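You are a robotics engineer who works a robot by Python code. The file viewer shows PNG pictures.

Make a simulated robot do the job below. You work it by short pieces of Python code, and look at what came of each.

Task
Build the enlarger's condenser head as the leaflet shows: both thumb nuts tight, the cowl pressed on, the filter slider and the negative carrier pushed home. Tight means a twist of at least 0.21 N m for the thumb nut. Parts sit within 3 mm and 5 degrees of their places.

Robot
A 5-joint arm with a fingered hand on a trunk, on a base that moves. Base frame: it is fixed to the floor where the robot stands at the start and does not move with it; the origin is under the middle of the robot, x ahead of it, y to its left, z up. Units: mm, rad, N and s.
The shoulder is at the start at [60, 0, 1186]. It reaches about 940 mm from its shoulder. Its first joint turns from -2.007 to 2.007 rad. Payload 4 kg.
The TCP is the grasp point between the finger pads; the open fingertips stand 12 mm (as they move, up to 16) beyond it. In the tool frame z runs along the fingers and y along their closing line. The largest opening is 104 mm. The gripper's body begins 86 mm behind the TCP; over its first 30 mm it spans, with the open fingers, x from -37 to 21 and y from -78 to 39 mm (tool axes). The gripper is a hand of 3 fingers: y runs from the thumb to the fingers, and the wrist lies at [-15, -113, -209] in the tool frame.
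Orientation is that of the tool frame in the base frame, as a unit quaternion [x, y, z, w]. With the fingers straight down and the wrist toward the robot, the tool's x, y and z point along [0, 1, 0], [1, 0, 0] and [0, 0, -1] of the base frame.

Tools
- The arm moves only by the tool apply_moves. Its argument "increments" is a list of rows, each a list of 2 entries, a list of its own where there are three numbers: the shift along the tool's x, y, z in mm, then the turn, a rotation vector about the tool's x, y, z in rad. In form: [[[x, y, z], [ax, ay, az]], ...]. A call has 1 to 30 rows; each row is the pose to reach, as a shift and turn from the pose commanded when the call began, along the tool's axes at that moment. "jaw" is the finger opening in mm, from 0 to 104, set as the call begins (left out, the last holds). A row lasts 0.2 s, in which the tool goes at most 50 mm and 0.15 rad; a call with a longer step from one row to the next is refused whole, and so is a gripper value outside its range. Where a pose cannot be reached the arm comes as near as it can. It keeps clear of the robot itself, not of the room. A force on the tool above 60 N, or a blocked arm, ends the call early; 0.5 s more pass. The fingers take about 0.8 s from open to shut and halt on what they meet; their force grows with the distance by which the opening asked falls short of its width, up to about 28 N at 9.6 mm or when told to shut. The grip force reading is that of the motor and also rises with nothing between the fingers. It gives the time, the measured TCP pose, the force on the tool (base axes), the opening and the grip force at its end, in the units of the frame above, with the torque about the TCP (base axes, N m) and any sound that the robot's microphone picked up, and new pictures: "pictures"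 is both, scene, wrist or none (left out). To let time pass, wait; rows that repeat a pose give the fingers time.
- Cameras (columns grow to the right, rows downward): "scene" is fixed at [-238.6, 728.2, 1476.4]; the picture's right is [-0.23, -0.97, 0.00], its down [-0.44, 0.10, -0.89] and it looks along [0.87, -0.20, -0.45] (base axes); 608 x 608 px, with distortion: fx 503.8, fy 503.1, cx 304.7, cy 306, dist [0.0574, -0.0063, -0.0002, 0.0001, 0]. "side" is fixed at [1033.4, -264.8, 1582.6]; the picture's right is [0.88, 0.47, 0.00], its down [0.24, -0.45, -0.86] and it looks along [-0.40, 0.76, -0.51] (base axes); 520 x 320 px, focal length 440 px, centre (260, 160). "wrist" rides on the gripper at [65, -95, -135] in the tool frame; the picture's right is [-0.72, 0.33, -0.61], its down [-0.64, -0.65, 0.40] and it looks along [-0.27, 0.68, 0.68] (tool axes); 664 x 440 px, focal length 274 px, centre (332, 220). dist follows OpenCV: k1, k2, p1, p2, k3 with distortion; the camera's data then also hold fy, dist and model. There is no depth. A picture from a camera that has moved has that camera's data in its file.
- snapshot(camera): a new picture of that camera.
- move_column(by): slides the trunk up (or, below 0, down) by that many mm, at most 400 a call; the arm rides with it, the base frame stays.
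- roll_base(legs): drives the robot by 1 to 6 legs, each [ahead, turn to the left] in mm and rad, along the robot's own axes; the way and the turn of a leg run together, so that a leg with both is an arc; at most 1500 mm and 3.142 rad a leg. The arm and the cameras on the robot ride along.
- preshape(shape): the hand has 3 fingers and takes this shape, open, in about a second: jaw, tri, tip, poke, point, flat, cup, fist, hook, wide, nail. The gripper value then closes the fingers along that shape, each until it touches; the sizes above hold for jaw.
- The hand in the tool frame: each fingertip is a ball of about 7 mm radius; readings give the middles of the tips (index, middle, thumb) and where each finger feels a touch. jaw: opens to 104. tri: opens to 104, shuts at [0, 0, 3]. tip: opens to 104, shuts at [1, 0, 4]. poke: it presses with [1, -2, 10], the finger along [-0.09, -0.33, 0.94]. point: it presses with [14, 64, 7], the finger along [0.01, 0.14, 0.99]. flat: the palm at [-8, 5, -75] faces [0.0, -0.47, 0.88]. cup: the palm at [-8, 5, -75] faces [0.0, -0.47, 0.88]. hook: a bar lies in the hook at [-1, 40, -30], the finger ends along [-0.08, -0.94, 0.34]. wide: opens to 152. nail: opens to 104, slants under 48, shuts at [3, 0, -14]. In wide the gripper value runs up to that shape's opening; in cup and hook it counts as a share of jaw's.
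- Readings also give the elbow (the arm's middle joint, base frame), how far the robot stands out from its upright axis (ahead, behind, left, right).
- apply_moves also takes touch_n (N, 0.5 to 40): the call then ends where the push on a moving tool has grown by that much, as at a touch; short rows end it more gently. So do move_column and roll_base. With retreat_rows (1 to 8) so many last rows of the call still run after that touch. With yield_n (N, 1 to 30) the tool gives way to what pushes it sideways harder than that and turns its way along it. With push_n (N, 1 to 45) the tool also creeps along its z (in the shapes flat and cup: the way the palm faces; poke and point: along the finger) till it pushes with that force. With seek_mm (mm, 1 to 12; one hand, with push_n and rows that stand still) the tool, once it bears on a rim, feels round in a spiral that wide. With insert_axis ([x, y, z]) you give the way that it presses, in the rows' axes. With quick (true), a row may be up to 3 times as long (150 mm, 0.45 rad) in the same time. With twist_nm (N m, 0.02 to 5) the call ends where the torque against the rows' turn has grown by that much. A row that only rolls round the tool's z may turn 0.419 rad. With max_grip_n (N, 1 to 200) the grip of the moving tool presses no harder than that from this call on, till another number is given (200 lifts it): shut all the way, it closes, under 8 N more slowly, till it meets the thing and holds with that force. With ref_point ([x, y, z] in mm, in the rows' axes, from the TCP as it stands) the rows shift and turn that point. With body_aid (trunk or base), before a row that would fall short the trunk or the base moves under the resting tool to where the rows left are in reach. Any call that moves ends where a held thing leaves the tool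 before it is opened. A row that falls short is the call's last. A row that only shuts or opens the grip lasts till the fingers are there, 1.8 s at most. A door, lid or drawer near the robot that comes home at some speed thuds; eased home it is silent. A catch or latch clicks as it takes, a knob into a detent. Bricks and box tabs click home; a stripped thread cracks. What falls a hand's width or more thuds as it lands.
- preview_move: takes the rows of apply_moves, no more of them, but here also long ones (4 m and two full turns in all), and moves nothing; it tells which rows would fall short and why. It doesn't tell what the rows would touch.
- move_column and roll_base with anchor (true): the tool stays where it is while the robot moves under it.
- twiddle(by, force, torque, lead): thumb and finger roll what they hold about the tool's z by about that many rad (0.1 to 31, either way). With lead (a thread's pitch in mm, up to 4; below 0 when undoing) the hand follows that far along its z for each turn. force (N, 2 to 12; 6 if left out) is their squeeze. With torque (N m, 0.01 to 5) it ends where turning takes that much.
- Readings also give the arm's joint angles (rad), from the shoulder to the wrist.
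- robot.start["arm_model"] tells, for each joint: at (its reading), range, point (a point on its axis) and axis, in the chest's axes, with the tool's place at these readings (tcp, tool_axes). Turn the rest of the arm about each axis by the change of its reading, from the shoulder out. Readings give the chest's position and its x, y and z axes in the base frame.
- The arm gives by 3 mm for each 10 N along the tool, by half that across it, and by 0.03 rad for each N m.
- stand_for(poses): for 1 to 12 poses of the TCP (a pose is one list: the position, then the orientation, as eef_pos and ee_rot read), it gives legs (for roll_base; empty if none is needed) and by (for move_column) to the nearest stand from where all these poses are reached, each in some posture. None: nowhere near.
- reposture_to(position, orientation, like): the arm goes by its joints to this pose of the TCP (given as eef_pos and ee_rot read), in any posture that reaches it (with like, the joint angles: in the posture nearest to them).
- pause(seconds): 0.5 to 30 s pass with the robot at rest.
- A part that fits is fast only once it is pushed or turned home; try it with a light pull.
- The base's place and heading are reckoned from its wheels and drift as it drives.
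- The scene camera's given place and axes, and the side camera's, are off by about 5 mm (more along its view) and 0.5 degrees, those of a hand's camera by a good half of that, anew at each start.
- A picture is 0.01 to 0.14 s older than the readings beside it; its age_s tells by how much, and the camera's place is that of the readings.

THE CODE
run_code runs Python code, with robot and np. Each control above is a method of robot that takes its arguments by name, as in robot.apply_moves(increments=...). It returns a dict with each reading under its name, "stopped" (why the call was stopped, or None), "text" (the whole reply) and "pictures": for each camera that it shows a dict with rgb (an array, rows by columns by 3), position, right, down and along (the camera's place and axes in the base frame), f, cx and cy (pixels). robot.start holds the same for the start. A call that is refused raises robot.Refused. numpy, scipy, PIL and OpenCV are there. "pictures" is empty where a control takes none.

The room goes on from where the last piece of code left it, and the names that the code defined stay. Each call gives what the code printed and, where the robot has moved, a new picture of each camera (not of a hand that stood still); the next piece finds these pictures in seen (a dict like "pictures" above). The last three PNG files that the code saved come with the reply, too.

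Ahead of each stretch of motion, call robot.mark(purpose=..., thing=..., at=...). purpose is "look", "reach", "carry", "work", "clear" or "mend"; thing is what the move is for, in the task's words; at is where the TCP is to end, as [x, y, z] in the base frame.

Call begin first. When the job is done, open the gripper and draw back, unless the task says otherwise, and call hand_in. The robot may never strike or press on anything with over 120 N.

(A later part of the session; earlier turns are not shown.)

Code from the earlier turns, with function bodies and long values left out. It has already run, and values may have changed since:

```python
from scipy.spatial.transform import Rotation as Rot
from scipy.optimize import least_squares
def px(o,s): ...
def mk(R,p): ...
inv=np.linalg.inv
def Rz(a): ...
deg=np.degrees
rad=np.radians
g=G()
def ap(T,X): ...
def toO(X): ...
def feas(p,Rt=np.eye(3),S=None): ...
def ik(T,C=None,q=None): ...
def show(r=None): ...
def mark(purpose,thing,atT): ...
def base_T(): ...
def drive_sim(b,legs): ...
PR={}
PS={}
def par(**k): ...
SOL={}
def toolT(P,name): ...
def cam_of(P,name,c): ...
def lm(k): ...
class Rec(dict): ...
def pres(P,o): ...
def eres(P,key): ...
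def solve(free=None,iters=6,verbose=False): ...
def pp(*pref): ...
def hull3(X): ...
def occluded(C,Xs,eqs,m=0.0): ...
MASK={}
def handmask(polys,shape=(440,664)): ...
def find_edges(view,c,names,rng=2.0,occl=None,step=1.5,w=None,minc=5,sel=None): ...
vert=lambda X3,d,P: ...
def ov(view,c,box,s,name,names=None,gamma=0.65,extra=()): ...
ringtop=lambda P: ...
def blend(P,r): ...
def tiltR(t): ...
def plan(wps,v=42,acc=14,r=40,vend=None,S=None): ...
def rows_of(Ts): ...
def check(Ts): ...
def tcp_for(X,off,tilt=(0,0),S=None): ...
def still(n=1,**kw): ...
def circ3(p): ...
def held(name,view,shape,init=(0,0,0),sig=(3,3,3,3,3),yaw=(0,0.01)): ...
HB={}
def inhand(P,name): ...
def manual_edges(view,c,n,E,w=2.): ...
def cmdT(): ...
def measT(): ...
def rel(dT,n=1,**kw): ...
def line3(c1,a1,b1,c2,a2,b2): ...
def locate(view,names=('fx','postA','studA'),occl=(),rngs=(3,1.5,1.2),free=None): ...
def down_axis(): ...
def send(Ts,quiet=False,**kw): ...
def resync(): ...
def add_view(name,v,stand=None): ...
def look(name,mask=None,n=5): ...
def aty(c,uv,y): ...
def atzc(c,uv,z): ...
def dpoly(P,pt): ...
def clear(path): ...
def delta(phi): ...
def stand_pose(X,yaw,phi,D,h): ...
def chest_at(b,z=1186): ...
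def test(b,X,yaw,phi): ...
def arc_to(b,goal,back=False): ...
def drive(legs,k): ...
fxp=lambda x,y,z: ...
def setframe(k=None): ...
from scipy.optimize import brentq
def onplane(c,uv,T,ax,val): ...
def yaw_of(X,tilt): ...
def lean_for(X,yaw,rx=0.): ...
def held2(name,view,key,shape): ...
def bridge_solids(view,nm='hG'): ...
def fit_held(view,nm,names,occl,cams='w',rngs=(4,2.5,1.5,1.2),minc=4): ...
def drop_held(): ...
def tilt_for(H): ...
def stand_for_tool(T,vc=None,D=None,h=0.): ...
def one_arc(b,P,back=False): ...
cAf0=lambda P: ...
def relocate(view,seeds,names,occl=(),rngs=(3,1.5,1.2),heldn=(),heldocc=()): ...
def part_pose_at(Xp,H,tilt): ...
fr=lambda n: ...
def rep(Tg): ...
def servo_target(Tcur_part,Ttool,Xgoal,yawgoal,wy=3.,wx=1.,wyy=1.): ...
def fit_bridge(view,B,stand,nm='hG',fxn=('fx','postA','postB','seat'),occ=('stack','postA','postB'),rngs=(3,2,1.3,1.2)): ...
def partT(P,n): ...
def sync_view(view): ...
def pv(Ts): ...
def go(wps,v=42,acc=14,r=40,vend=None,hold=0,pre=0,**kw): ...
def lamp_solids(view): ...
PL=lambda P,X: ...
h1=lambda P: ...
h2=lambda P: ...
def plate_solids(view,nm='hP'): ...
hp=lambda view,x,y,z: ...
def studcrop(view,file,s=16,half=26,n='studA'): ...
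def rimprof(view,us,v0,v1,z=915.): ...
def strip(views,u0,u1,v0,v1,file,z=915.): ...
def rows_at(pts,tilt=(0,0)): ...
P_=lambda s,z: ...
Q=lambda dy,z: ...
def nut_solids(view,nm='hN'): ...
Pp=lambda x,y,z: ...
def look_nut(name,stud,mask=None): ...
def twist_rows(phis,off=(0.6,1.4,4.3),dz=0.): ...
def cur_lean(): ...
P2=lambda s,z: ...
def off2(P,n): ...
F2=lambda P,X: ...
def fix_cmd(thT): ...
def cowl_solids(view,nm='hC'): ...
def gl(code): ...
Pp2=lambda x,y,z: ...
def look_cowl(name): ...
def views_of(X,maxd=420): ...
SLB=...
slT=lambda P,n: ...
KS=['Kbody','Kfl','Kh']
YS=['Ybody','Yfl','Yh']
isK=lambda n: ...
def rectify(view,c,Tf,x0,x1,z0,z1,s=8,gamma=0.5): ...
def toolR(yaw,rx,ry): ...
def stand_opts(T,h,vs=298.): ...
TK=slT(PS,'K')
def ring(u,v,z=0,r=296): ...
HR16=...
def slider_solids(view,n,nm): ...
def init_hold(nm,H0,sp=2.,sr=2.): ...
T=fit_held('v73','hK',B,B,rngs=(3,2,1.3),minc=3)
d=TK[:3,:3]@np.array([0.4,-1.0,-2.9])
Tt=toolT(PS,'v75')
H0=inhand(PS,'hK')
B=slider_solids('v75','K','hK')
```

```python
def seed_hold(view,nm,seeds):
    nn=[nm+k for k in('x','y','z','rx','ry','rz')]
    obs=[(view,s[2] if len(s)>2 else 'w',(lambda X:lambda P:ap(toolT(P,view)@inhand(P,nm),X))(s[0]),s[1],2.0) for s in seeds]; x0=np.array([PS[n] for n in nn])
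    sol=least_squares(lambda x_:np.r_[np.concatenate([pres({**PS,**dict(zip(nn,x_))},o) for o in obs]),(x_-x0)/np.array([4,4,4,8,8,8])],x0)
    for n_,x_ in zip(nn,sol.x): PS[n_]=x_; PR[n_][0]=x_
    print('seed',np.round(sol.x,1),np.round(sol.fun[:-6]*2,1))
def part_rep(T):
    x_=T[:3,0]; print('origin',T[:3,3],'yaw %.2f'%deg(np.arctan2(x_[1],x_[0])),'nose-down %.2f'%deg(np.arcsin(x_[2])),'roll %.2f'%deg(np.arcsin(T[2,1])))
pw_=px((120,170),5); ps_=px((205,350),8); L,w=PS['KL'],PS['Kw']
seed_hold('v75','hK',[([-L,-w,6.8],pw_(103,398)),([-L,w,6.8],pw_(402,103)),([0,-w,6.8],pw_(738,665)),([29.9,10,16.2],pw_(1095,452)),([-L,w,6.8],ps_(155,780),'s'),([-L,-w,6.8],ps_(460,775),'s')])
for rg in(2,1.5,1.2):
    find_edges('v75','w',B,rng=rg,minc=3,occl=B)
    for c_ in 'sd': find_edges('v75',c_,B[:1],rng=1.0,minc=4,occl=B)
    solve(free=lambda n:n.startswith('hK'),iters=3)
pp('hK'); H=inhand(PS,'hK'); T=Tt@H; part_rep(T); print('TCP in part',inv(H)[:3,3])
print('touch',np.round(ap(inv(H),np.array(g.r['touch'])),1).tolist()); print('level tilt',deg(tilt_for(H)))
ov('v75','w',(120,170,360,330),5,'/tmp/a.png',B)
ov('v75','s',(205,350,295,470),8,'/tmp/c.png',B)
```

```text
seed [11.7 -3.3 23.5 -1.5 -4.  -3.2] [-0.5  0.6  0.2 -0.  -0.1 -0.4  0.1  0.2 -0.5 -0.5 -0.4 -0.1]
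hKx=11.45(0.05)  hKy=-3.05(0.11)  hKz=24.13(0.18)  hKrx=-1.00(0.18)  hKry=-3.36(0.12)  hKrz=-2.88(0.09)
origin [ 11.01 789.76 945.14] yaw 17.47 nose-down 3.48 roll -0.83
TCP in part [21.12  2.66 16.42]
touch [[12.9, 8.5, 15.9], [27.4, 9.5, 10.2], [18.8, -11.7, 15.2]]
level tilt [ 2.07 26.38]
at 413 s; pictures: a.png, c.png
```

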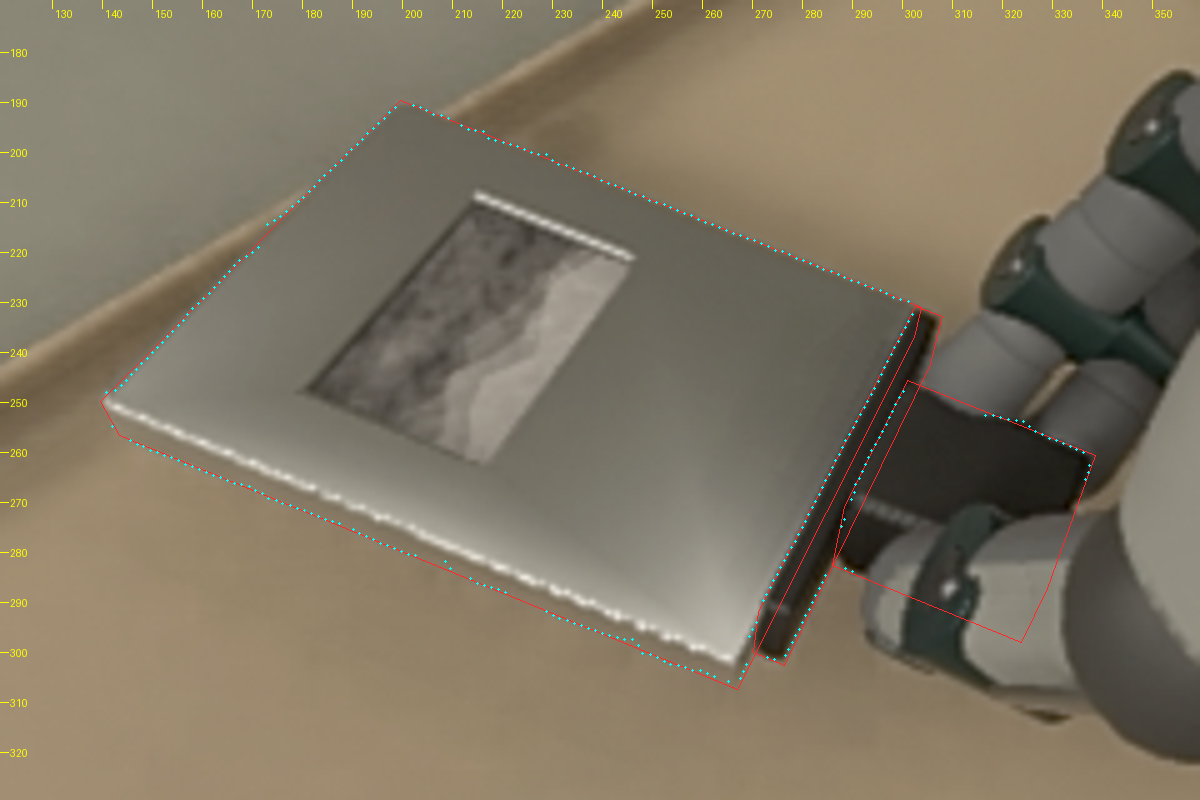

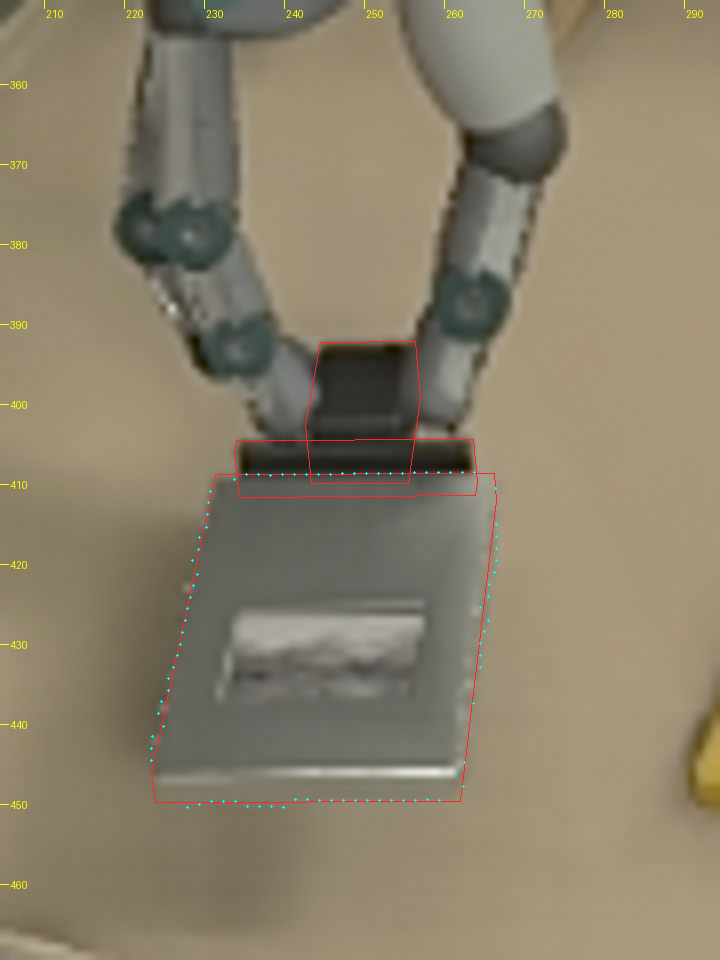

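```python
def slotK(P): return off2(P,'F2')@mk(Rz(rad(P['fxa'])),[P['fxu'],P['fxv'],0])@mk(Rz(rad(-90)),[0,-P['fxw'],929.3])
TS=slotK(PS); print(TS[:3,3],deg(np.arctan2(TS[1,0],TS[0,0])))
for dy in(0,1.5):
  for h in(20,45,70,90):
    out=[]
    Tp=TS@mk(Rz(rad(dy)),[PS['KL']+2,0,0]); Tg=Tp@inv(H); b_,D_,q_,e_=stand_opts(Tg,h); out.append((np.round(b_[:2]).tolist(),round(D_),np.round(q_,2).tolist(),round(e_,1)))
    # home pose: same stand, yaw kept by leaning
    S_=b_[:2]+60*np.array([np.cos(b_[2]),np.sin(b_[2])]); So=toO([*S_,1186]); Xe=(TS@inv(H))[:3,3]; tl0=tilt_for(H)
    def yawf(ry): 
        T_=g.T_TO@feas(toO(Xe),tiltR([tl0[0],ry]),So)@H; return deg(np.arctan2(T_[1,0],T_[0,0]))-deg(np.arctan2(TS[1,0],TS[0,0]))
    ry=brentq(yawf,0.2,1.0); q2,e2=ik(feas(toO(Xe),tiltR([tl0[0],ry]),So),chest_at(b_),q_)
    print(dy,h,out,'home: lean',round(deg(ry),1),'D',round(np.hypot(*(Xe[:2]-S_))),np.round(q2,2).tolist(),round(e2,1))
```

```text
[586.85 825.37 929.3 ] -91.46350617093557
0 20 [([-165.0, 298.0], 804, [-0.13, 1.2, 0.9, 0.3, 0.71], np.float64(0.0))] home: lean 32.1 D 850 [-0.22, 1.43, 0.47, 0.44, 0.83] 0.0
0 45 [([-109.0, 298.0], 757, [0.3, 1.04, 1.23, 0.13, 0.71], np.float64(0.0))] home: lean 32.5 D 803 [0.22, 1.17, 1.0, 0.17, 0.84] 0.0
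0 70 [([-61.0, 298.0], 726, [0.74, 0.96, 1.39, 0.05, 0.71], np.float64(0.0))] home: lean 32.8 D 774 [0.65, 1.07, 1.2, 0.06, 0.84] 0.0
0 90 [([-33.0, 298.0], 719, [1.09, 0.94, 1.43, 0.03, 0.71], np.float64(0.0))] home: lean 32.8 D 766 [1.0, 1.05, 1.25, 0.03, 0.84] 0.0
1.5 20 [([-122.0, 298.0], 767, [-0.16, 1.07, 1.16, 0.17, 0.71], np.float64(0.0))] home: lean 34.3 D 815 [-0.24, 1.2, 0.94, 0.17, 0.87] 0.0
1.5 45 [([-68.0, 298.0], 722, [0.28, 0.94, 1.41, 0.04, 0.71], np.float64(0.0))] home: lean 34.7 D 770 [0.19, 1.05, 1.25, 0.01, 0.88] 0.0
1.5 70 [([-21.0, 298.0], 693, [0.71, 0.88, 1.55, -0.03, 0.71], np.float64(0.0))] home: lean 35.0 D 742 [0.62, 0.98, 1.4, -0.08, 0.89] 0.0
1.5 90 [([6.0, 298.0], 686, [1.06, 0.86, 1.59, -0.05, 0.71], np.float64(0.0))] home: lean 35.1 D 734 [0.97, 0.96, 1.44, -0.1, 0.89] 0.0
at 413 s; pictures: none, as the robot has not moved
```

```python
Tp=TS@mk(Rz(rad(0.5)),[PS['KL']+2,0,0]); Tg=Tp@inv(H); goal=stand_for_tool(Tg,vc=291,h=rad(36)); b=base_T(); print(goal[:2],b[:2],deg(b[2]))
def legs3(x): return [[-130.,float(x[0])],[float(x[1]),0.],[0.,float(goal[2]-b[2]-x[0])]]
x=least_squares(lambda x:drive_sim(b,legs3(x))[-1][:2]-goal[:2],[-1.0,-480]).x; legs=legs3(x); path=drive_sim(b,legs); print(legs,deg(x[0]),path[-1],clear(path))
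tlL=tilt_for(H); wps=[[45,797,1050,*g.tilt],[340,800,1165,*tlL],[680,790,1165,*tlL],[900,685,1120,*tlL]]
Ts,tl=plan(wps,v=46,r=60,vend=9); print(len(Ts),pv(Ts))
cor=np.array([[-PS['KL'],s_*PS['Kw'],0] for s_ in(-1,1)])
print([np.round(ap(g.T_TO@T_@H,cor)).tolist() for T_ in Ts[8:20:2]])
Sb=lambda b_:mk(Rz(b_[2]),[b_[0],b_[1],0]); print([np.round(ap(Sb(b_)@inv(Sb(b)),wps[-1][:3])).tolist() for b_ in path[::15]])
```

```text
[-127.99  291.  ] [473.06 294.44] 48.44357318480669
[[-130.0, -0.9337664467661912], [-486.4953002516048, 0.0], [0.0, 0.7165851239784377]] -53.50087645063002 [-127.99  291.      0.63] 317.3532127554876
25 every row is in reach
[[[181.0, 779.0, 1126.0], [187.0, 836.0, 1126.0]], [[265.0, 797.0, 1147.0], [281.0, 852.0, 1147.0]], [[355.0, 815.0, 1149.0], [381.0, 866.0, 1149.0]], [[449.0, 832.0, 1149.0], [484.0, 877.0, 1149.0]], [[547.0, 847.0, 1148.0], [590.0, 885.0, 1148.0]], [[644.0, 841.0, 1140.0], [693.0, 871.0, 1140.0]]]
[[900.0, 685.0, 1120.0], [970.0, 485.0, 1120.0], [967.0, 273.0, 1120.0], [864.0, 143.0, 1120.0], [682.0, 159.0, 1120.0], [500.0, 175.0, 1120.0], [451.0, 283.0, 1120.0], [432.0, 437.0, 1120.0], [373.0, 580.0, 1120.0]]
at 413 s; pictures: scene, wrist, side
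```

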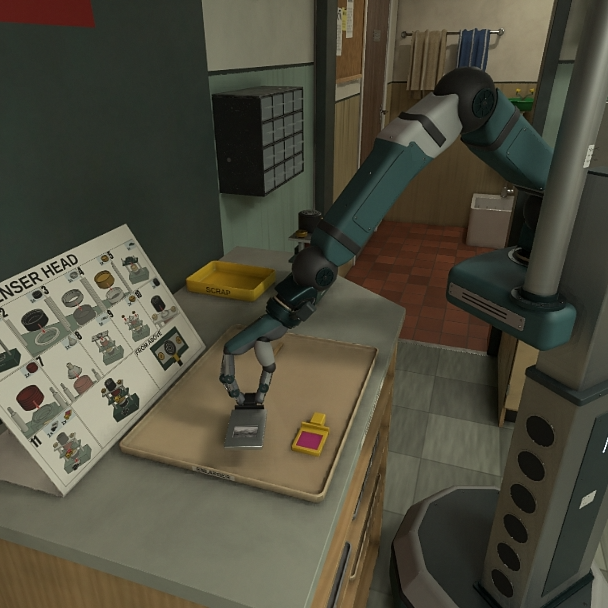

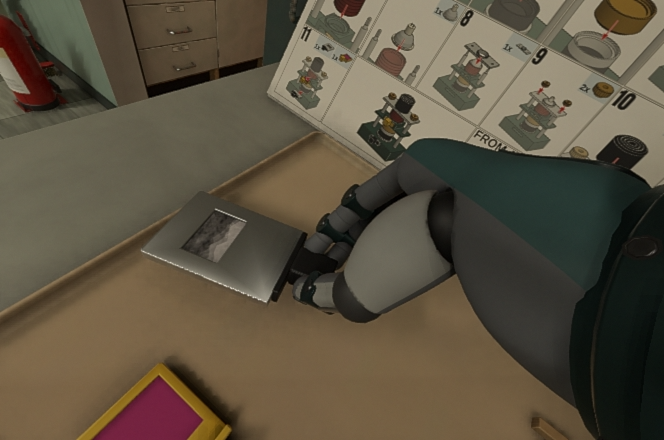

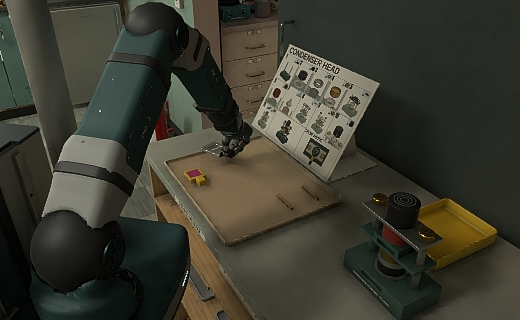

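```python
go([[50,803,1060,*g.tilt],[290,845,1162,*tlL]],v=42,r=60,vend=8); print(g.r['fingertips'])
b=base_T(); print([np.round(ap(Sb(b_)@inv(Sb(b)),cmdT())).tolist() for b_ in path[::12]])
assert g.r['gripper_width']>9
r=drive(legs,8); print(g.r['fingertips'])
drop_held(); v=look('v76',HR16); B=slider_solids('v76','K','hK')
ov('v76','w',(0,0,664,440),2,'/tmp/a.png',B+YS,extra=[np.array([lm(k)(PS) for k in('lfBL','lfBR','lfTR')]).reshape(-1,3)[:1]])
```

```text
t 415.8 TCP(T) [ 289.02  846.84 1163.6 ] yaw 78.7 z [-0.438, 0.055, -0.897] F [-0.8, 0.7, -0.2] M [-0.07, -0.05, -0.02] w 12.7 gf 22.2 stop None
    touch : [[10.3, 7.2, 6.3], [-9.5, 8.5, 3.2], [-0.3, -13.3, 2.0]]
    joints allow a turn about the tool's z of : [0.0, 0.0]
    err [ 1.92  1.56 -0.89] [0.0033, -0.0043, 0.0009] rows 12
[[9.1, 10.4, 4.6], [-10.9, 12.0, 4.0], [-0.8, -18.0, 2.5]]
[[290.0, 845.0, 1162.0], [420.0, 849.0, 1162.0], [545.0, 817.0, 1162.0], [657.0, 751.0, 1162.0], [593.0, 731.0, 1162.0], [448.0, 744.0, 1162.0], [303.0, 757.0, 1162.0], [171.0, 788.0, 1162.0], [58.0, 841.0, 1162.0], [-64.0, 868.0, 1162.0], [-188.0, 868.0, 1162.0]]
t 423.1 TCP(T) [-202.89  851.58 1164.5 ] yaw 68.0 z [-0.421, 0.139, -0.897] F [-0.1, -0.3, -0.7] M [-0.03, -0.02, 0.0] w 12.7 gf 22.2 stop None
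    touch : [[9.8, 6.2, 4.2], [-9.3, 7.2, 2.9], [-0.3, -12.9, 3.6]]
base [-125.83  274.41] 37.72126908467293 [359.0, 286.0, 531.0, 326.0]
[[9.1, 10.4, 4.6], [-9.7, 10.9, 3.7], [-0.9, -17.8, 2.8]]
at 423 s; pictures: scene, wrist, side, a.png
```

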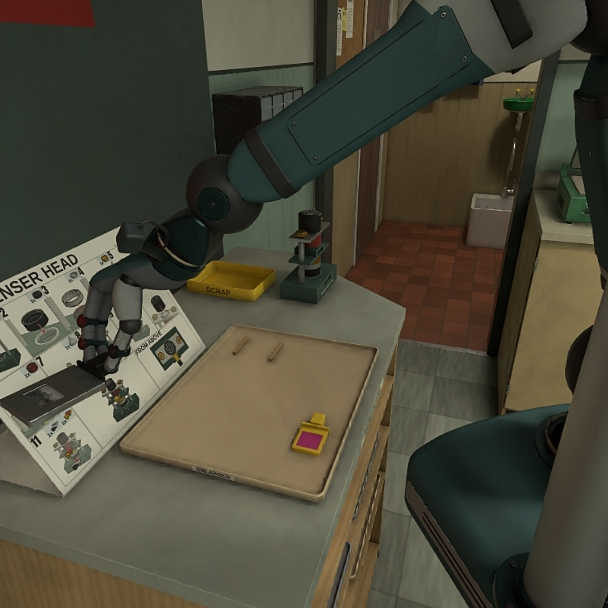

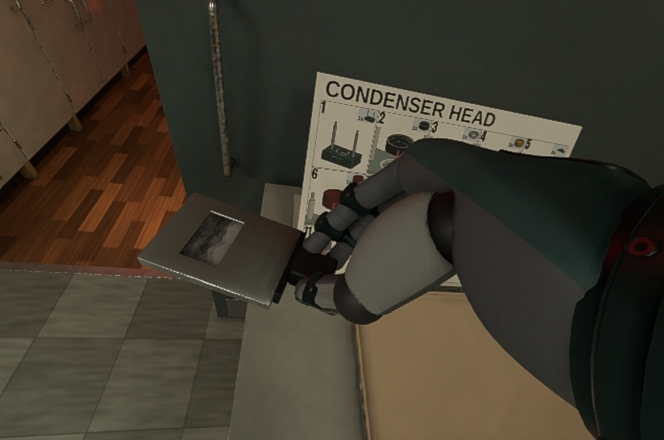

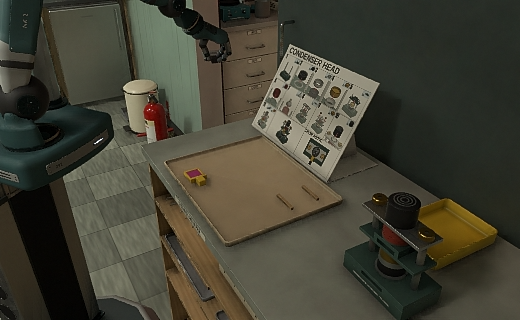

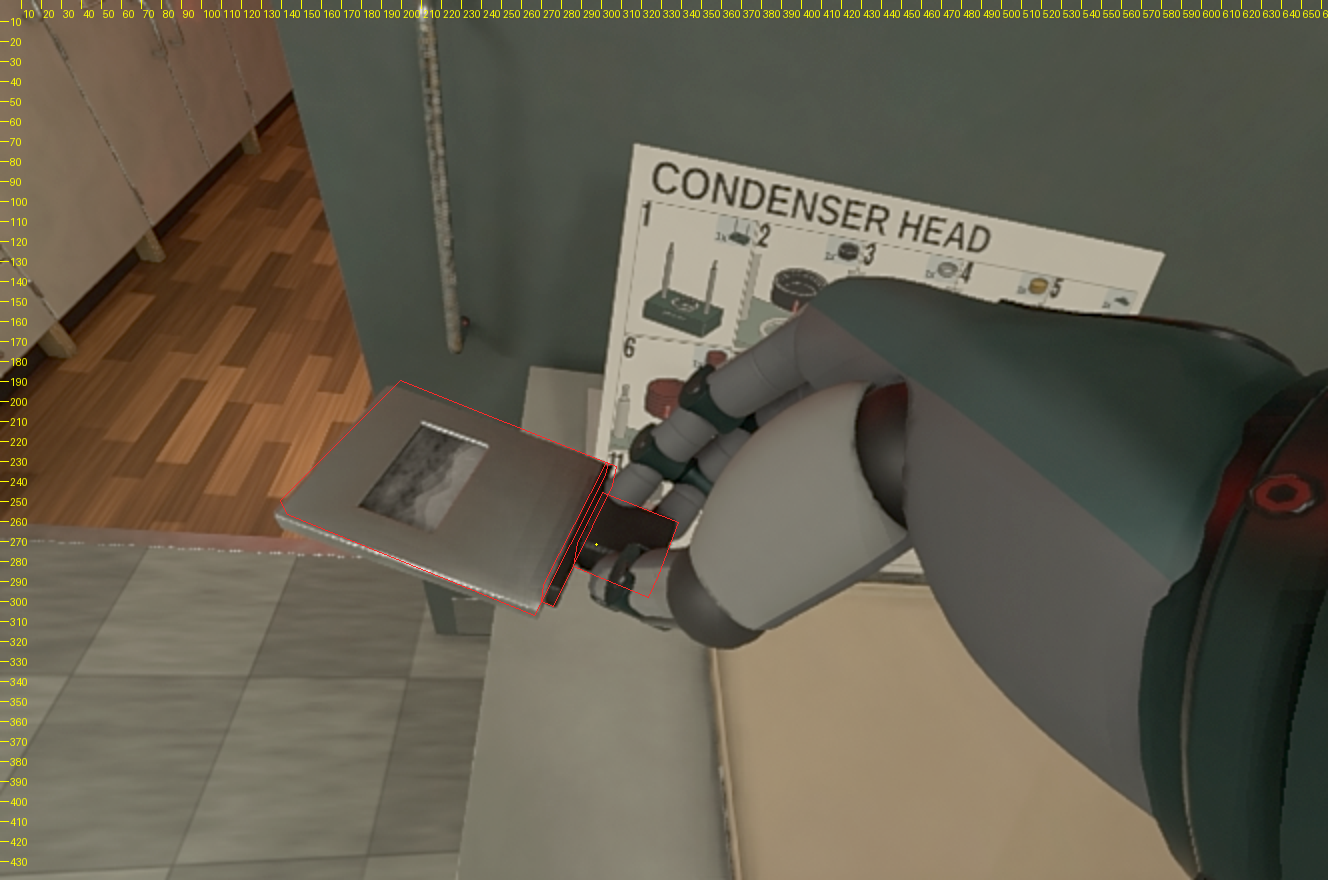

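```python
w2=px((0,0),2.0); L,w=PS['KL'],PS['Kw']
seed_hold('v76','hK',[([-L,-w,6.8],w2(276,514)),([0,-w,6.8],w2(537,610)),([29.9,10,16.2],w2(675,524))])
T=fit_held('v76','hK',B,B,rngs=(3,2,1.3),minc=3)
ov('v76','w',(120,170,360,330),5,'/tmp/a.png',B)
ov('v76','s',(0,330,150,450),7,'/tmp/c.png',B)
ov('v76','d',(180,20,260,90),10,'/tmp/b.png',B)
print(cam_of(PS,'v76','w').proj(lm('lfTR')(PS)[None])*2)
```

```text
seed [10.9 -3.8 25.5 -1.3 -3.7 -1.2] [ 0.  -0.2 -0.2  0.4  0.3 -0.5]
hKx=11.55(0.06)  hKy=-4.24(0.16)  hKz=23.08(0.29)  hKrx=0.26(0.20)  hKry=-3.06(0.17)  hKrz=-0.29(0.11)
[[0.957, 0.289, -0.003, -224.254], [-0.289, 0.957, -0.025, 855.507], [-0.005, 0.025, 1.0, 1148.853], [0.0, 0.0, 0.0, 1.0]]
[[1179.07  256.27]]
at 423 s; pictures: a.png, c.png, b.png
```

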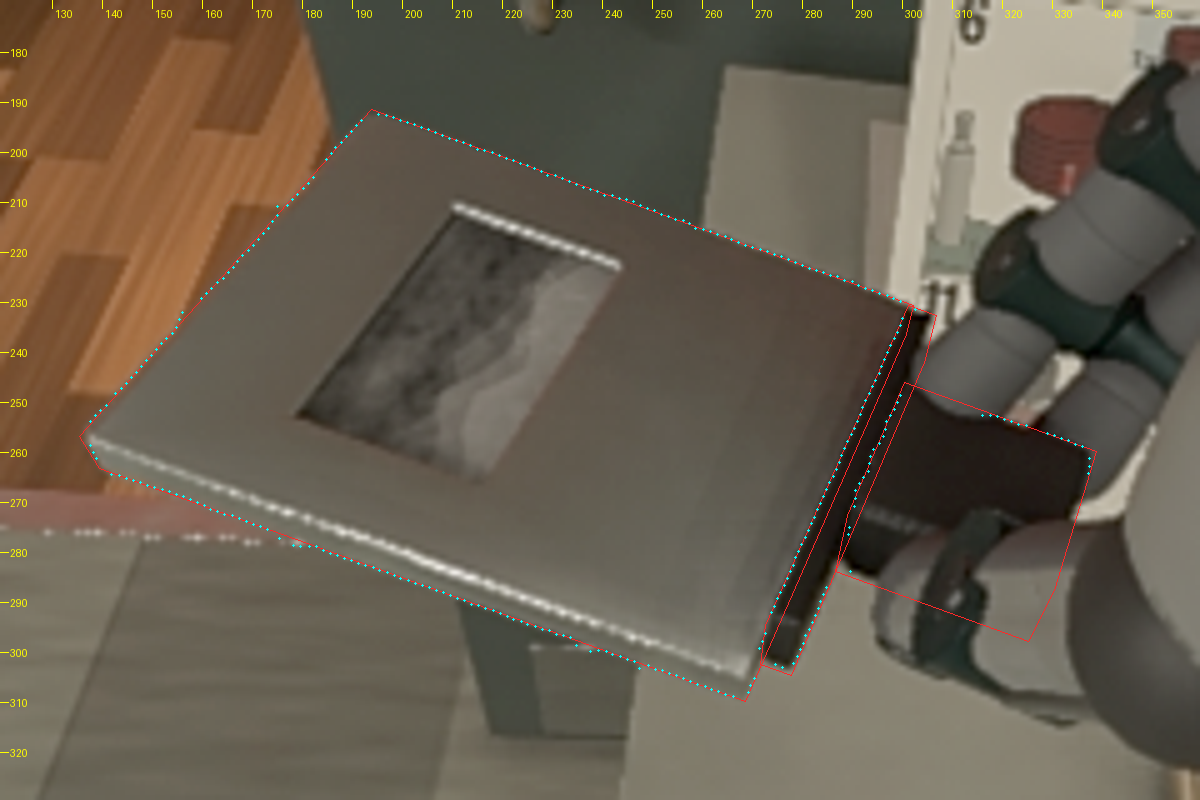

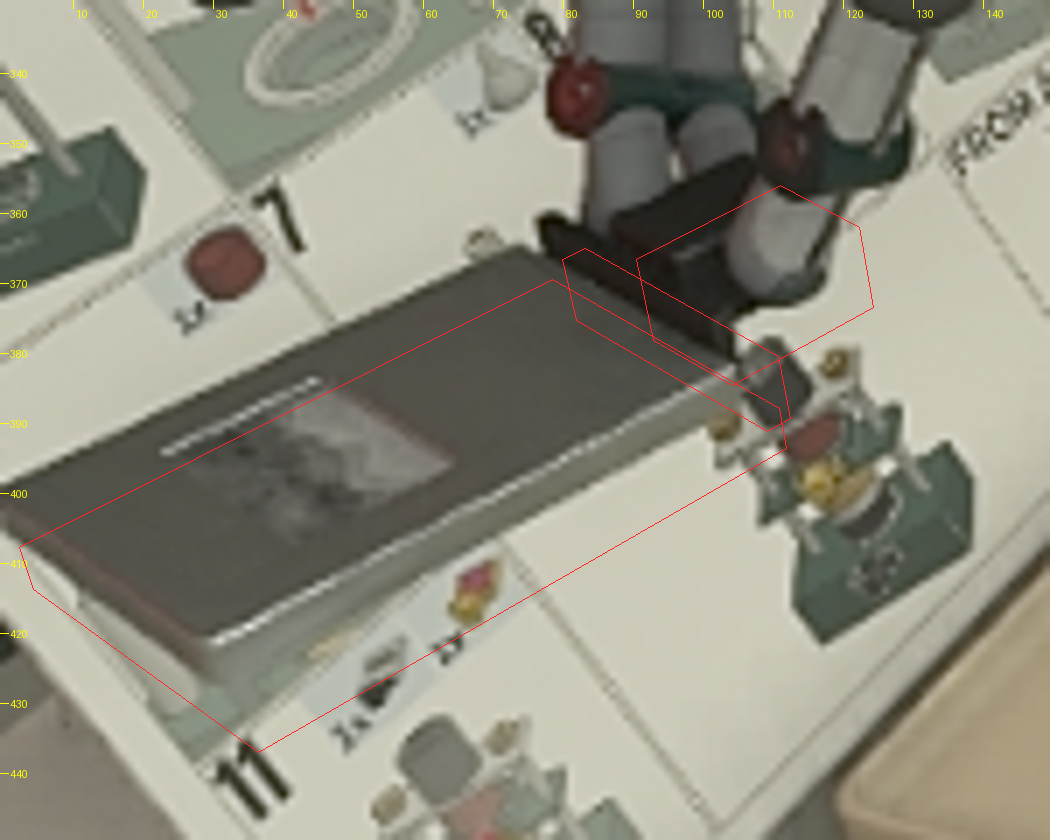

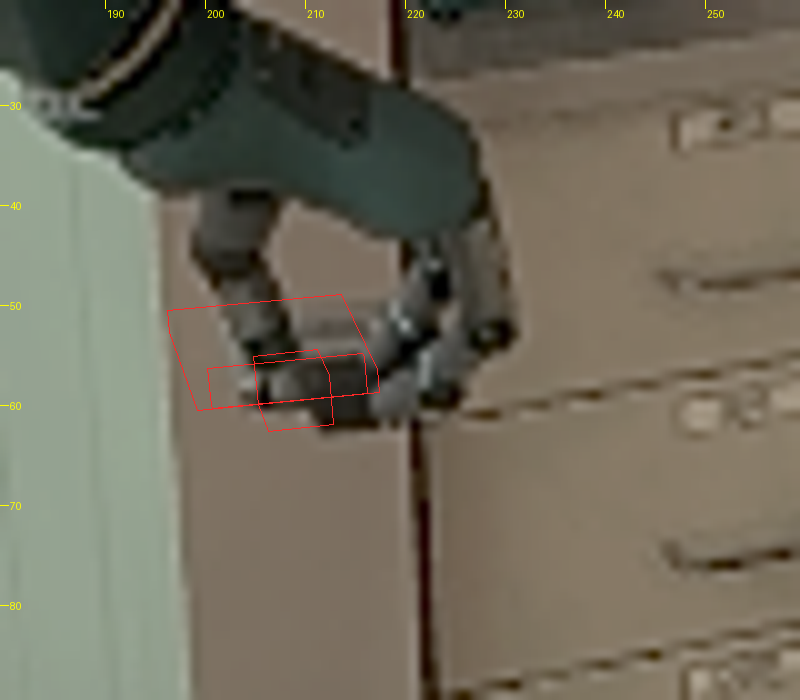

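```python
ps_=px((0,330),7); hk=lambda view,X:(lambda P:ap(toolT(P,view)@inhand(P,'hK'),X))
seeds=[(hk('v76',[-L,-w,6.8]),ps_(208,645),'s'),(hk('v76',[0,w,6.8]),ps_(517,243),'s'),(hk('v76',[0,-w,6.8]),ps_(735,368),'s'),(hk('v76',[-L,w,6.8]),ps_(-12,490),'s'),(lm('lfTR'),w2(1165,253)),(hk('v76',[29.9,0,8]),px((180,20),10)(345,397),'d')]
relocate('v76',seeds,[],rngs=(2,1.5),heldn=B[:1],heldocc=B)
ov('v76','s',(0,330,150,450),7,'/tmp/c.png',B)
show(); H=inhand(PS,'hK'); tlL=tilt_for(H); print(deg(tlL))
def solve_pose(Tgoal,H,wts=(1,1,1),tl0=None,ref=(0,0,0)):
    """commanded TCP and tilt that put the held part's point ref at its goal, weighing roll, pitch, yaw"""
    ref=np.array(ref,float); Xr=ap(Tgoal,ref)
    def T_of(x): return g.T_TO@feas(toO(x[:3]),tiltR(x[3:]))@H
    def f(x):
        T=T_of(x); return np.r_[(ap(T,ref)-Xr)*10,deg(Rot.from_matrix(Tgoal[:3,:3].T@T[:3,:3]).as_rotvec())*wts]
    x=least_squares(f,np.r_[(Tgoal@inv(H))[:3,3],tilt_for(H) if tl0 is None else tl0]).x; return x,T_of(x)
Tp=TS@mk(np.eye(3),[L+2,0,0])
for wts in((1,1,0.001),(1,1,1),(2,0.7,0.7)):
    x,T=solve_pose(Tp,H,wts,ref=(-L,0,3.1)); print(wts,x[:3],deg(x[3:]),ik(feas(toO(x[:3]),tiltR(x[3:])))); part_rep(T)
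```

```text
seed res [-1.1  0.8  1.  -0.7  0.2 -0.2  0.5  0.   0.2  0.6  0.1  0.8 -1.4]
{}
o8u=8.92(3.22)  o8v=18.43(0.91)  o8a=-3.32(0.31)
base [-128.23  286.7 ] 36.65 clear 324
t 423.1 TCP(T) [-194.44  865.21 1164.5 ] yaw 66.9 z [-0.418, 0.147, -0.897] F [-0.1, -0.3, -0.7] M [-0.03, -0.02, 0.0] w 12.7 gf 22.2 stop None
    touch : [[9.8, 6.2, 4.2], [-9.3, 7.2, 2.9], [-0.3, -12.9, 3.6]]
[ 3.51 25.96]
(1, 1, 0.001) [592.3  721.24 944.72] [ 3.51 25.96] (array([0.15, 1.13, 1.04, 0.26, 0.72]), np.float64(0.0012230957516585212))
origin [588.58 742.03 929.3 ] yaw -88.75 nose-down -0.00 roll -0.00
(1, 1, 1) [589.75 720.9  942.57] [ 4.39 27.05] (array([0.15, 1.12, 1.06, 0.24, 0.76]), np.float64(0.0017729894661114825))
origin [586.4  742.09 927.63] yaw -90.26 nose-down -1.18 roll -0.65
(2, 0.7, 0.7) [589.93 720.88 942.35] [ 3.77 27.27] (array([0.15, 1.12, 1.07, 0.22, 0.75]), np.float64(0.002117325686087718))
origin [586.68 742.1  927.42] yaw -90.08 nose-down -1.32 roll -0.08
at 423 s; pictures: c.png
```

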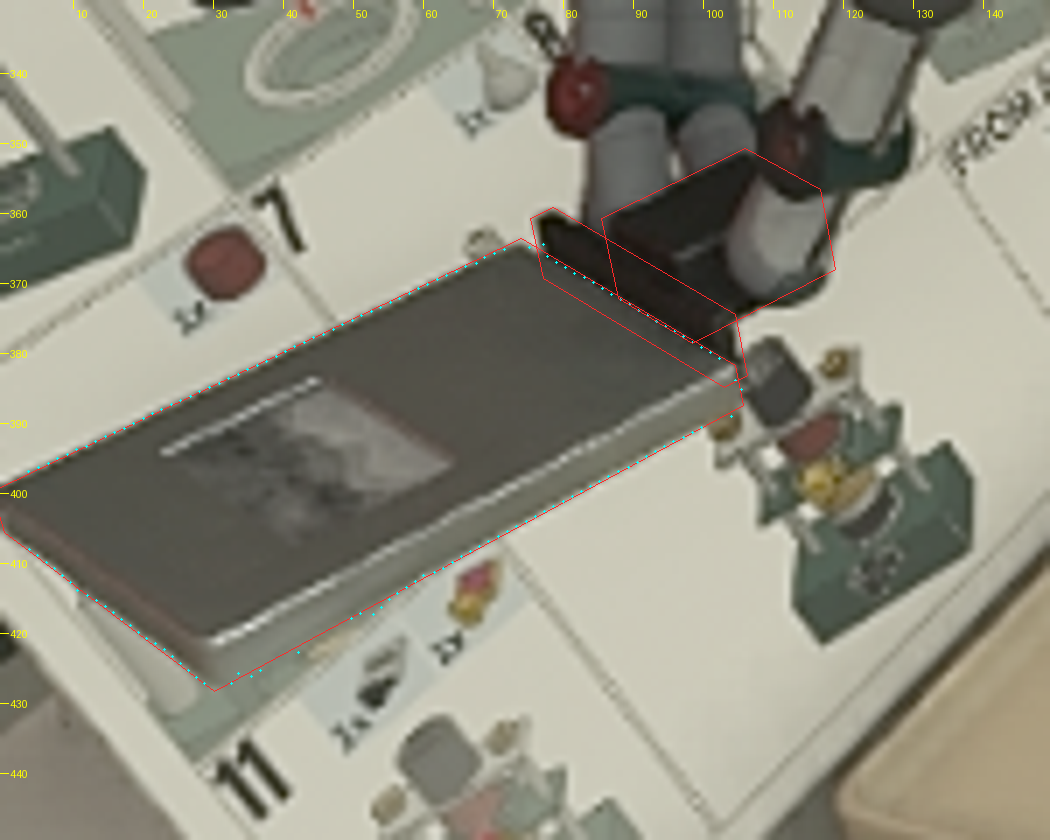

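```python
sync_view('v76')
x,T=solve_pose(TS@mk(np.eye(3),[L+18,0,0.5]),H,(2,1,0.7),ref=(-L,0,3.1)); print(x[:3],deg(x[3:]))
go([[150,790,1090,*x[3:]],[500,690,975,*x[3:]],list(x)],v=42,r=70,vend=5); print(g.r['fingertips'])
drop_held(); v=look('v77',HR16); B=slider_solids('v77','K','hK')
SOL['brhK']=lambda P:ap(slotK(P),np.array([[0,y_,z_] for y_ in(-29.6,29.6) for z_ in(-0.5,7.5)]))
ov('v77','w',(0,60,400,360),3,'/tmp/a.png',B+['fx2','brhK','Gwing2','Pwing2'])
ov('v77','d',(290,230,420,320),8,'/tmp/b.png',B+['brhK'])
ov('v77','s',(300,240,400,330),10,'/tmp/c.png',B+['brhK'])
```

```text
[589.12 705.02 944.22] [ 3.66 26.5 ]
t 428.8 TCP(T) [589.43 705.74 944.4 ] yaw -5.3 z [-0.007, 0.449, -0.894] F [0.0, -1.3, 0.1] M [-0.02, 0.0, 0.03] w 12.3 gf 22.2 stop None
    touch : [[7.9, 7.0, 3.9], [-8.8, 6.6, 2.7], [1.0, -13.1, 3.0]]
    joints allow a turn about the tool's z of : [0.0, 0.0]
    err [0.75 0.23 0.17] [-0.0023, -0.0008, -0.0023] rows 23
[[7.8, 10.6, 4.2], [-9.7, 10.9, 3.7], [-0.2, -18.0, 3.4]]
at 429 s; pictures: scene, wrist, side, a.png, b.png, c.png
```

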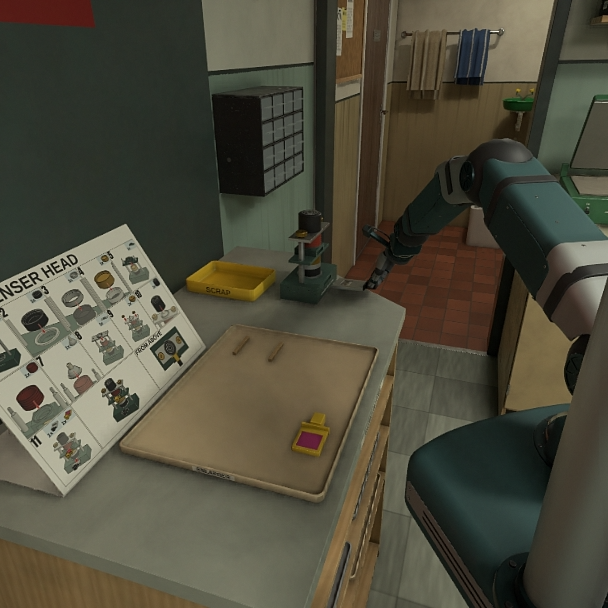

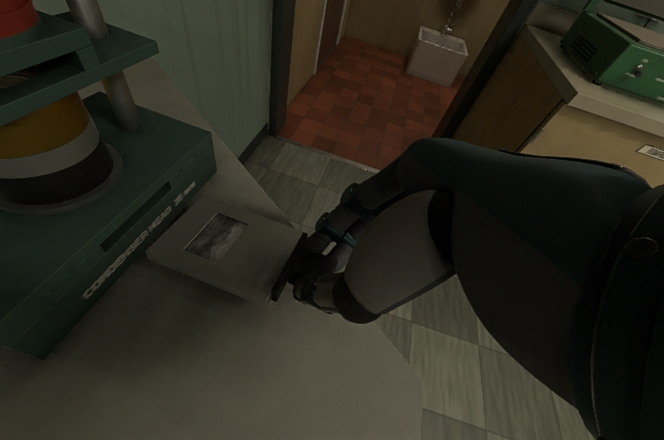

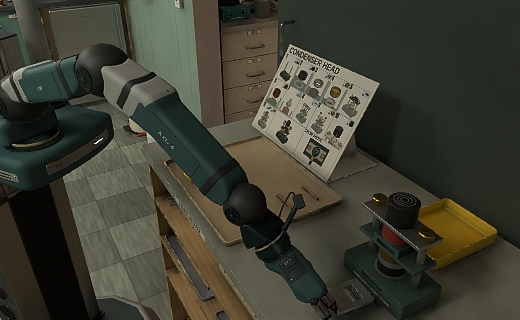

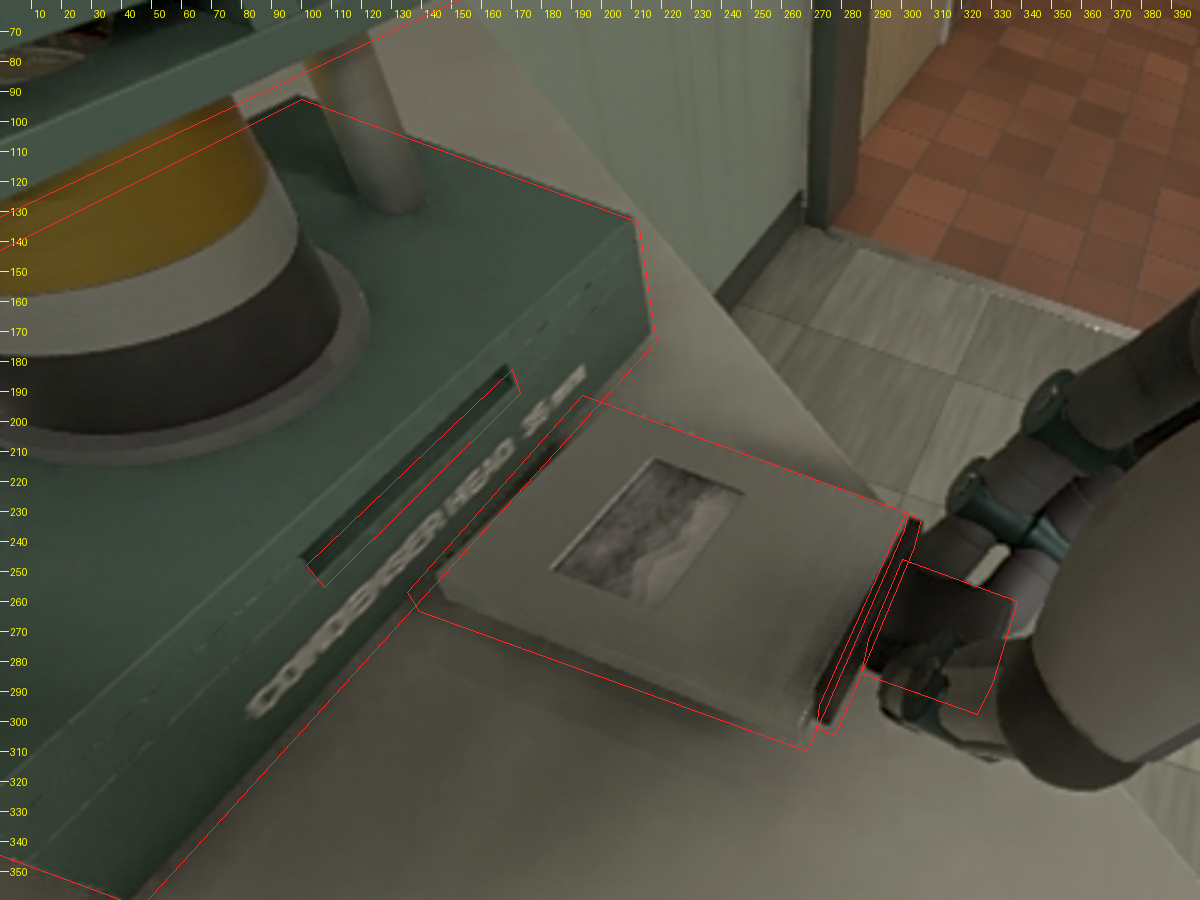

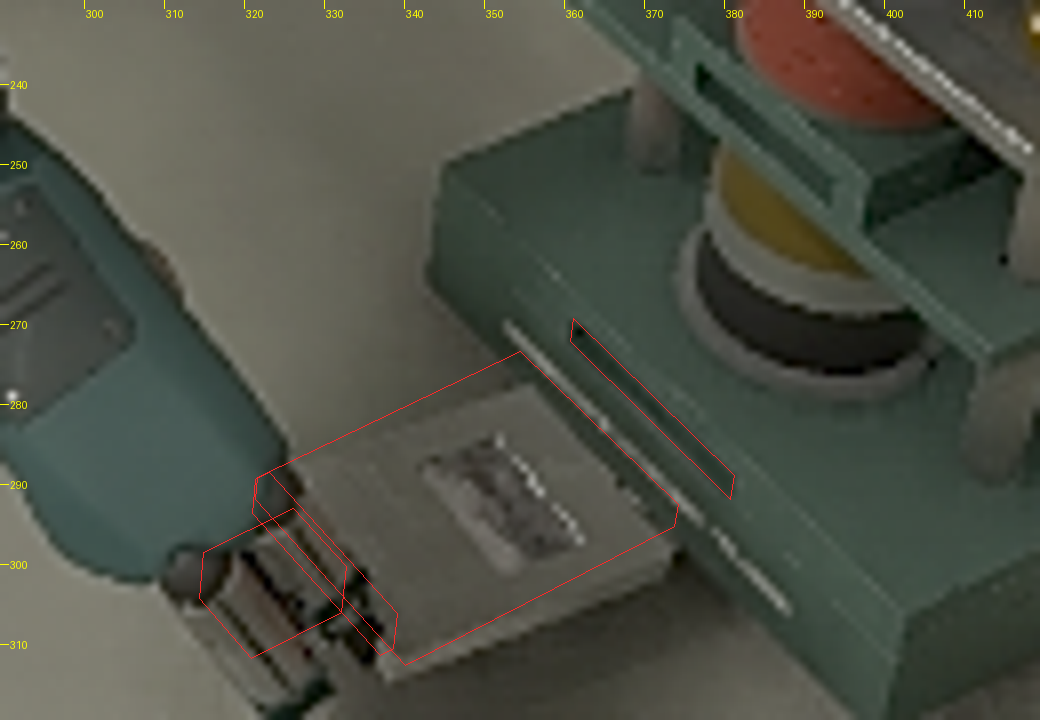

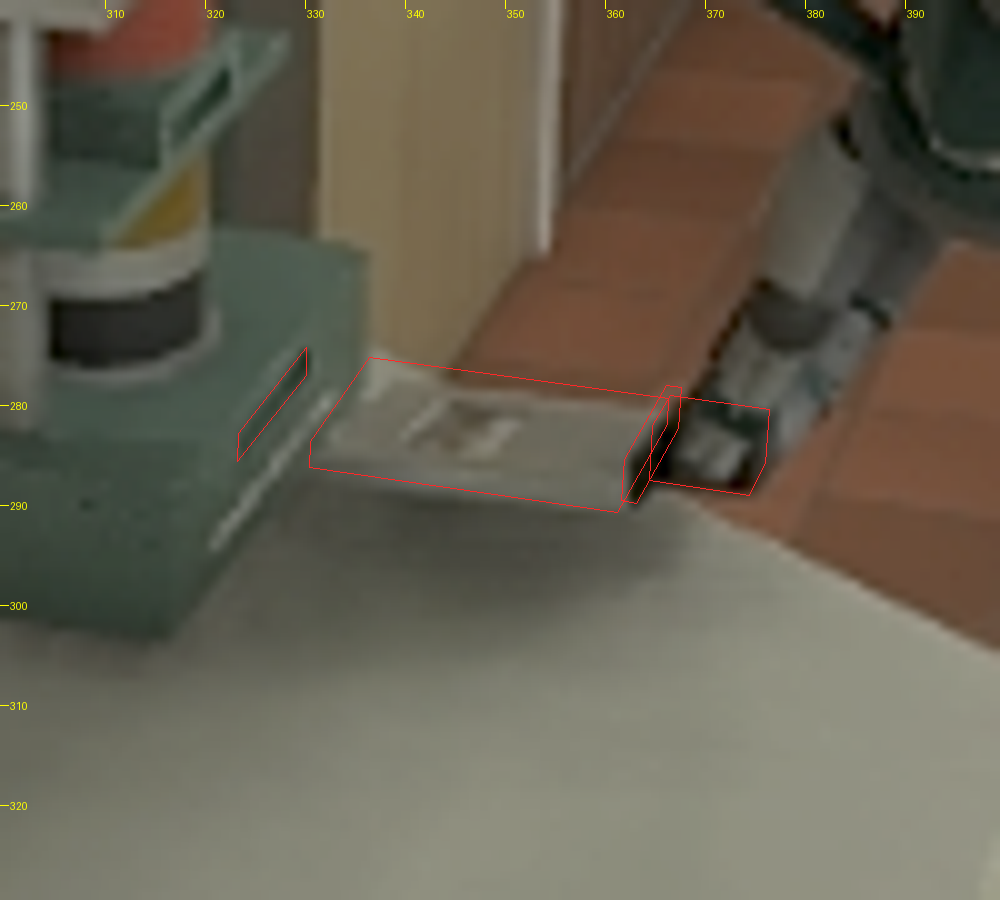

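```python
import inspect
print(show())
print(cmdT())
ov('v77','w',(0,0,664,440),1.5,'/tmp/a.png',['fx2','brhK','Gwing2']+B)
```

```text
<lambda> (view, X)
t 428.8 TCP(T) [589.43 705.74 944.4 ] yaw -5.3 z [-0.007, 0.449, -0.894] F [0.0, -1.3, 0.1] M [-0.02, 0.0, 0.03] w 12.3 gf 22.2 stop None
    touch : [[7.9, 7.0, 3.9], [-8.8, 6.6, 2.7], [1.0, -13.1, 3.0]]
    joints allow a turn about the tool's z of : [0.0, 0.0]
None
[589.12 705.02 944.22]
at 429 s; pictures: a.png
```

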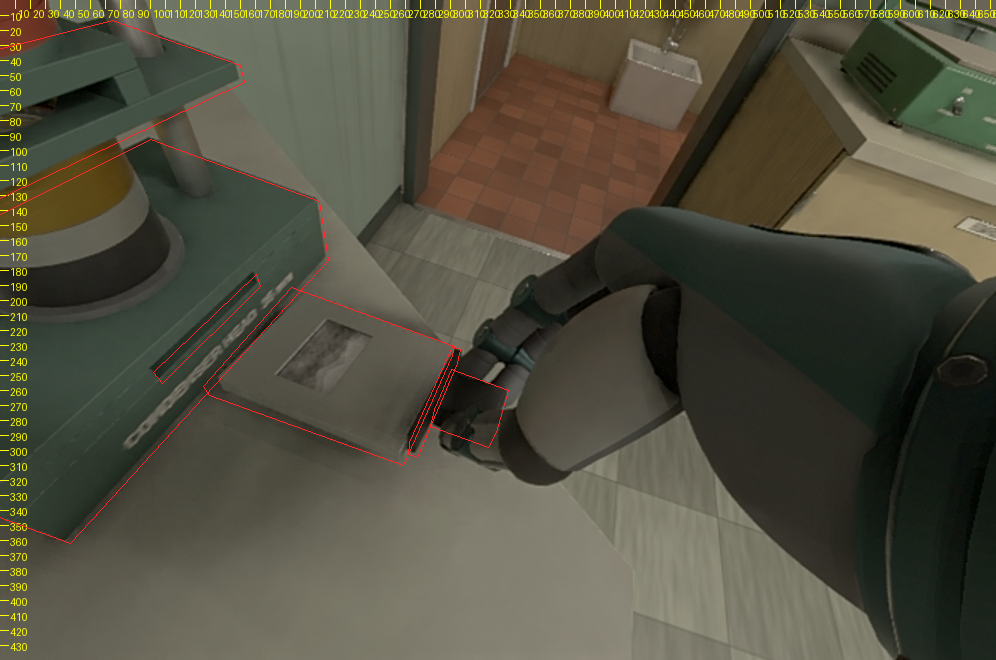

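```python
ov('v77','w',(70,160,350,330),4,'/tmp/a.png',[],gamma=0.5)
ov('v77','w',(0,0,240,240),4,'/tmp/b.png',['fx2','brhK','Gwing2'],gamma=0.5)
ov('v77','d',(290,190,450,320),6,'/tmp/c.png',['fx2','brhK','Gwing2']+B,gamma=0.6)
print(B)
print({k:round(float(v),3) for k,v in PS.items() if k.startswith(('K','hK','Y','F2'))} if isinstance(PS,dict) else type(PS))
```

```text
['Kbody@v77', 'Kfl@v77', 'Kh@v77']
{'F2u': 0.781, 'F2v': -4.569, 'F2a': -1.541, 'Ku': 10.709, 'Kv': 792.745, 'Ka': 20.259, 'KL': 81.366, 'Kw': 28.59, 'Kb0': -0.612, 'Kb1': 6.85, 'Kft': 3.977, 'Kfw': 24.273, 'Kf0': 0.733, 'Kf1': 12.441, 'Khl': 29.872, 'Khw': 9.993, 'Kh0': 0.67, 'Kh1': 16.182, 'Yu': 42.061, 'Yv': 687.524, 'Ya': 0.865, 'YL': 51.81, 'Yw': 22.99, 'Yb0': 1.167, 'Yb1': 8.027, 'Yft': 4.781, 'Yfw': 23.577, 'Yf0': 0.474, 'Yf1': 10.978, 'Yhl': 28.317, 'Yhw': 9.887, 'Yh0': 1.312, 'Yh1': 16.753, 'hKx': 11.547, 'hKy': -4.243, 'hKz': 23.075, 'hKrx': 0.262, 'hKry': -3.062, 'hKrz': -0.29}
at 429 s; pictures: a.png, b.png, c.png
```

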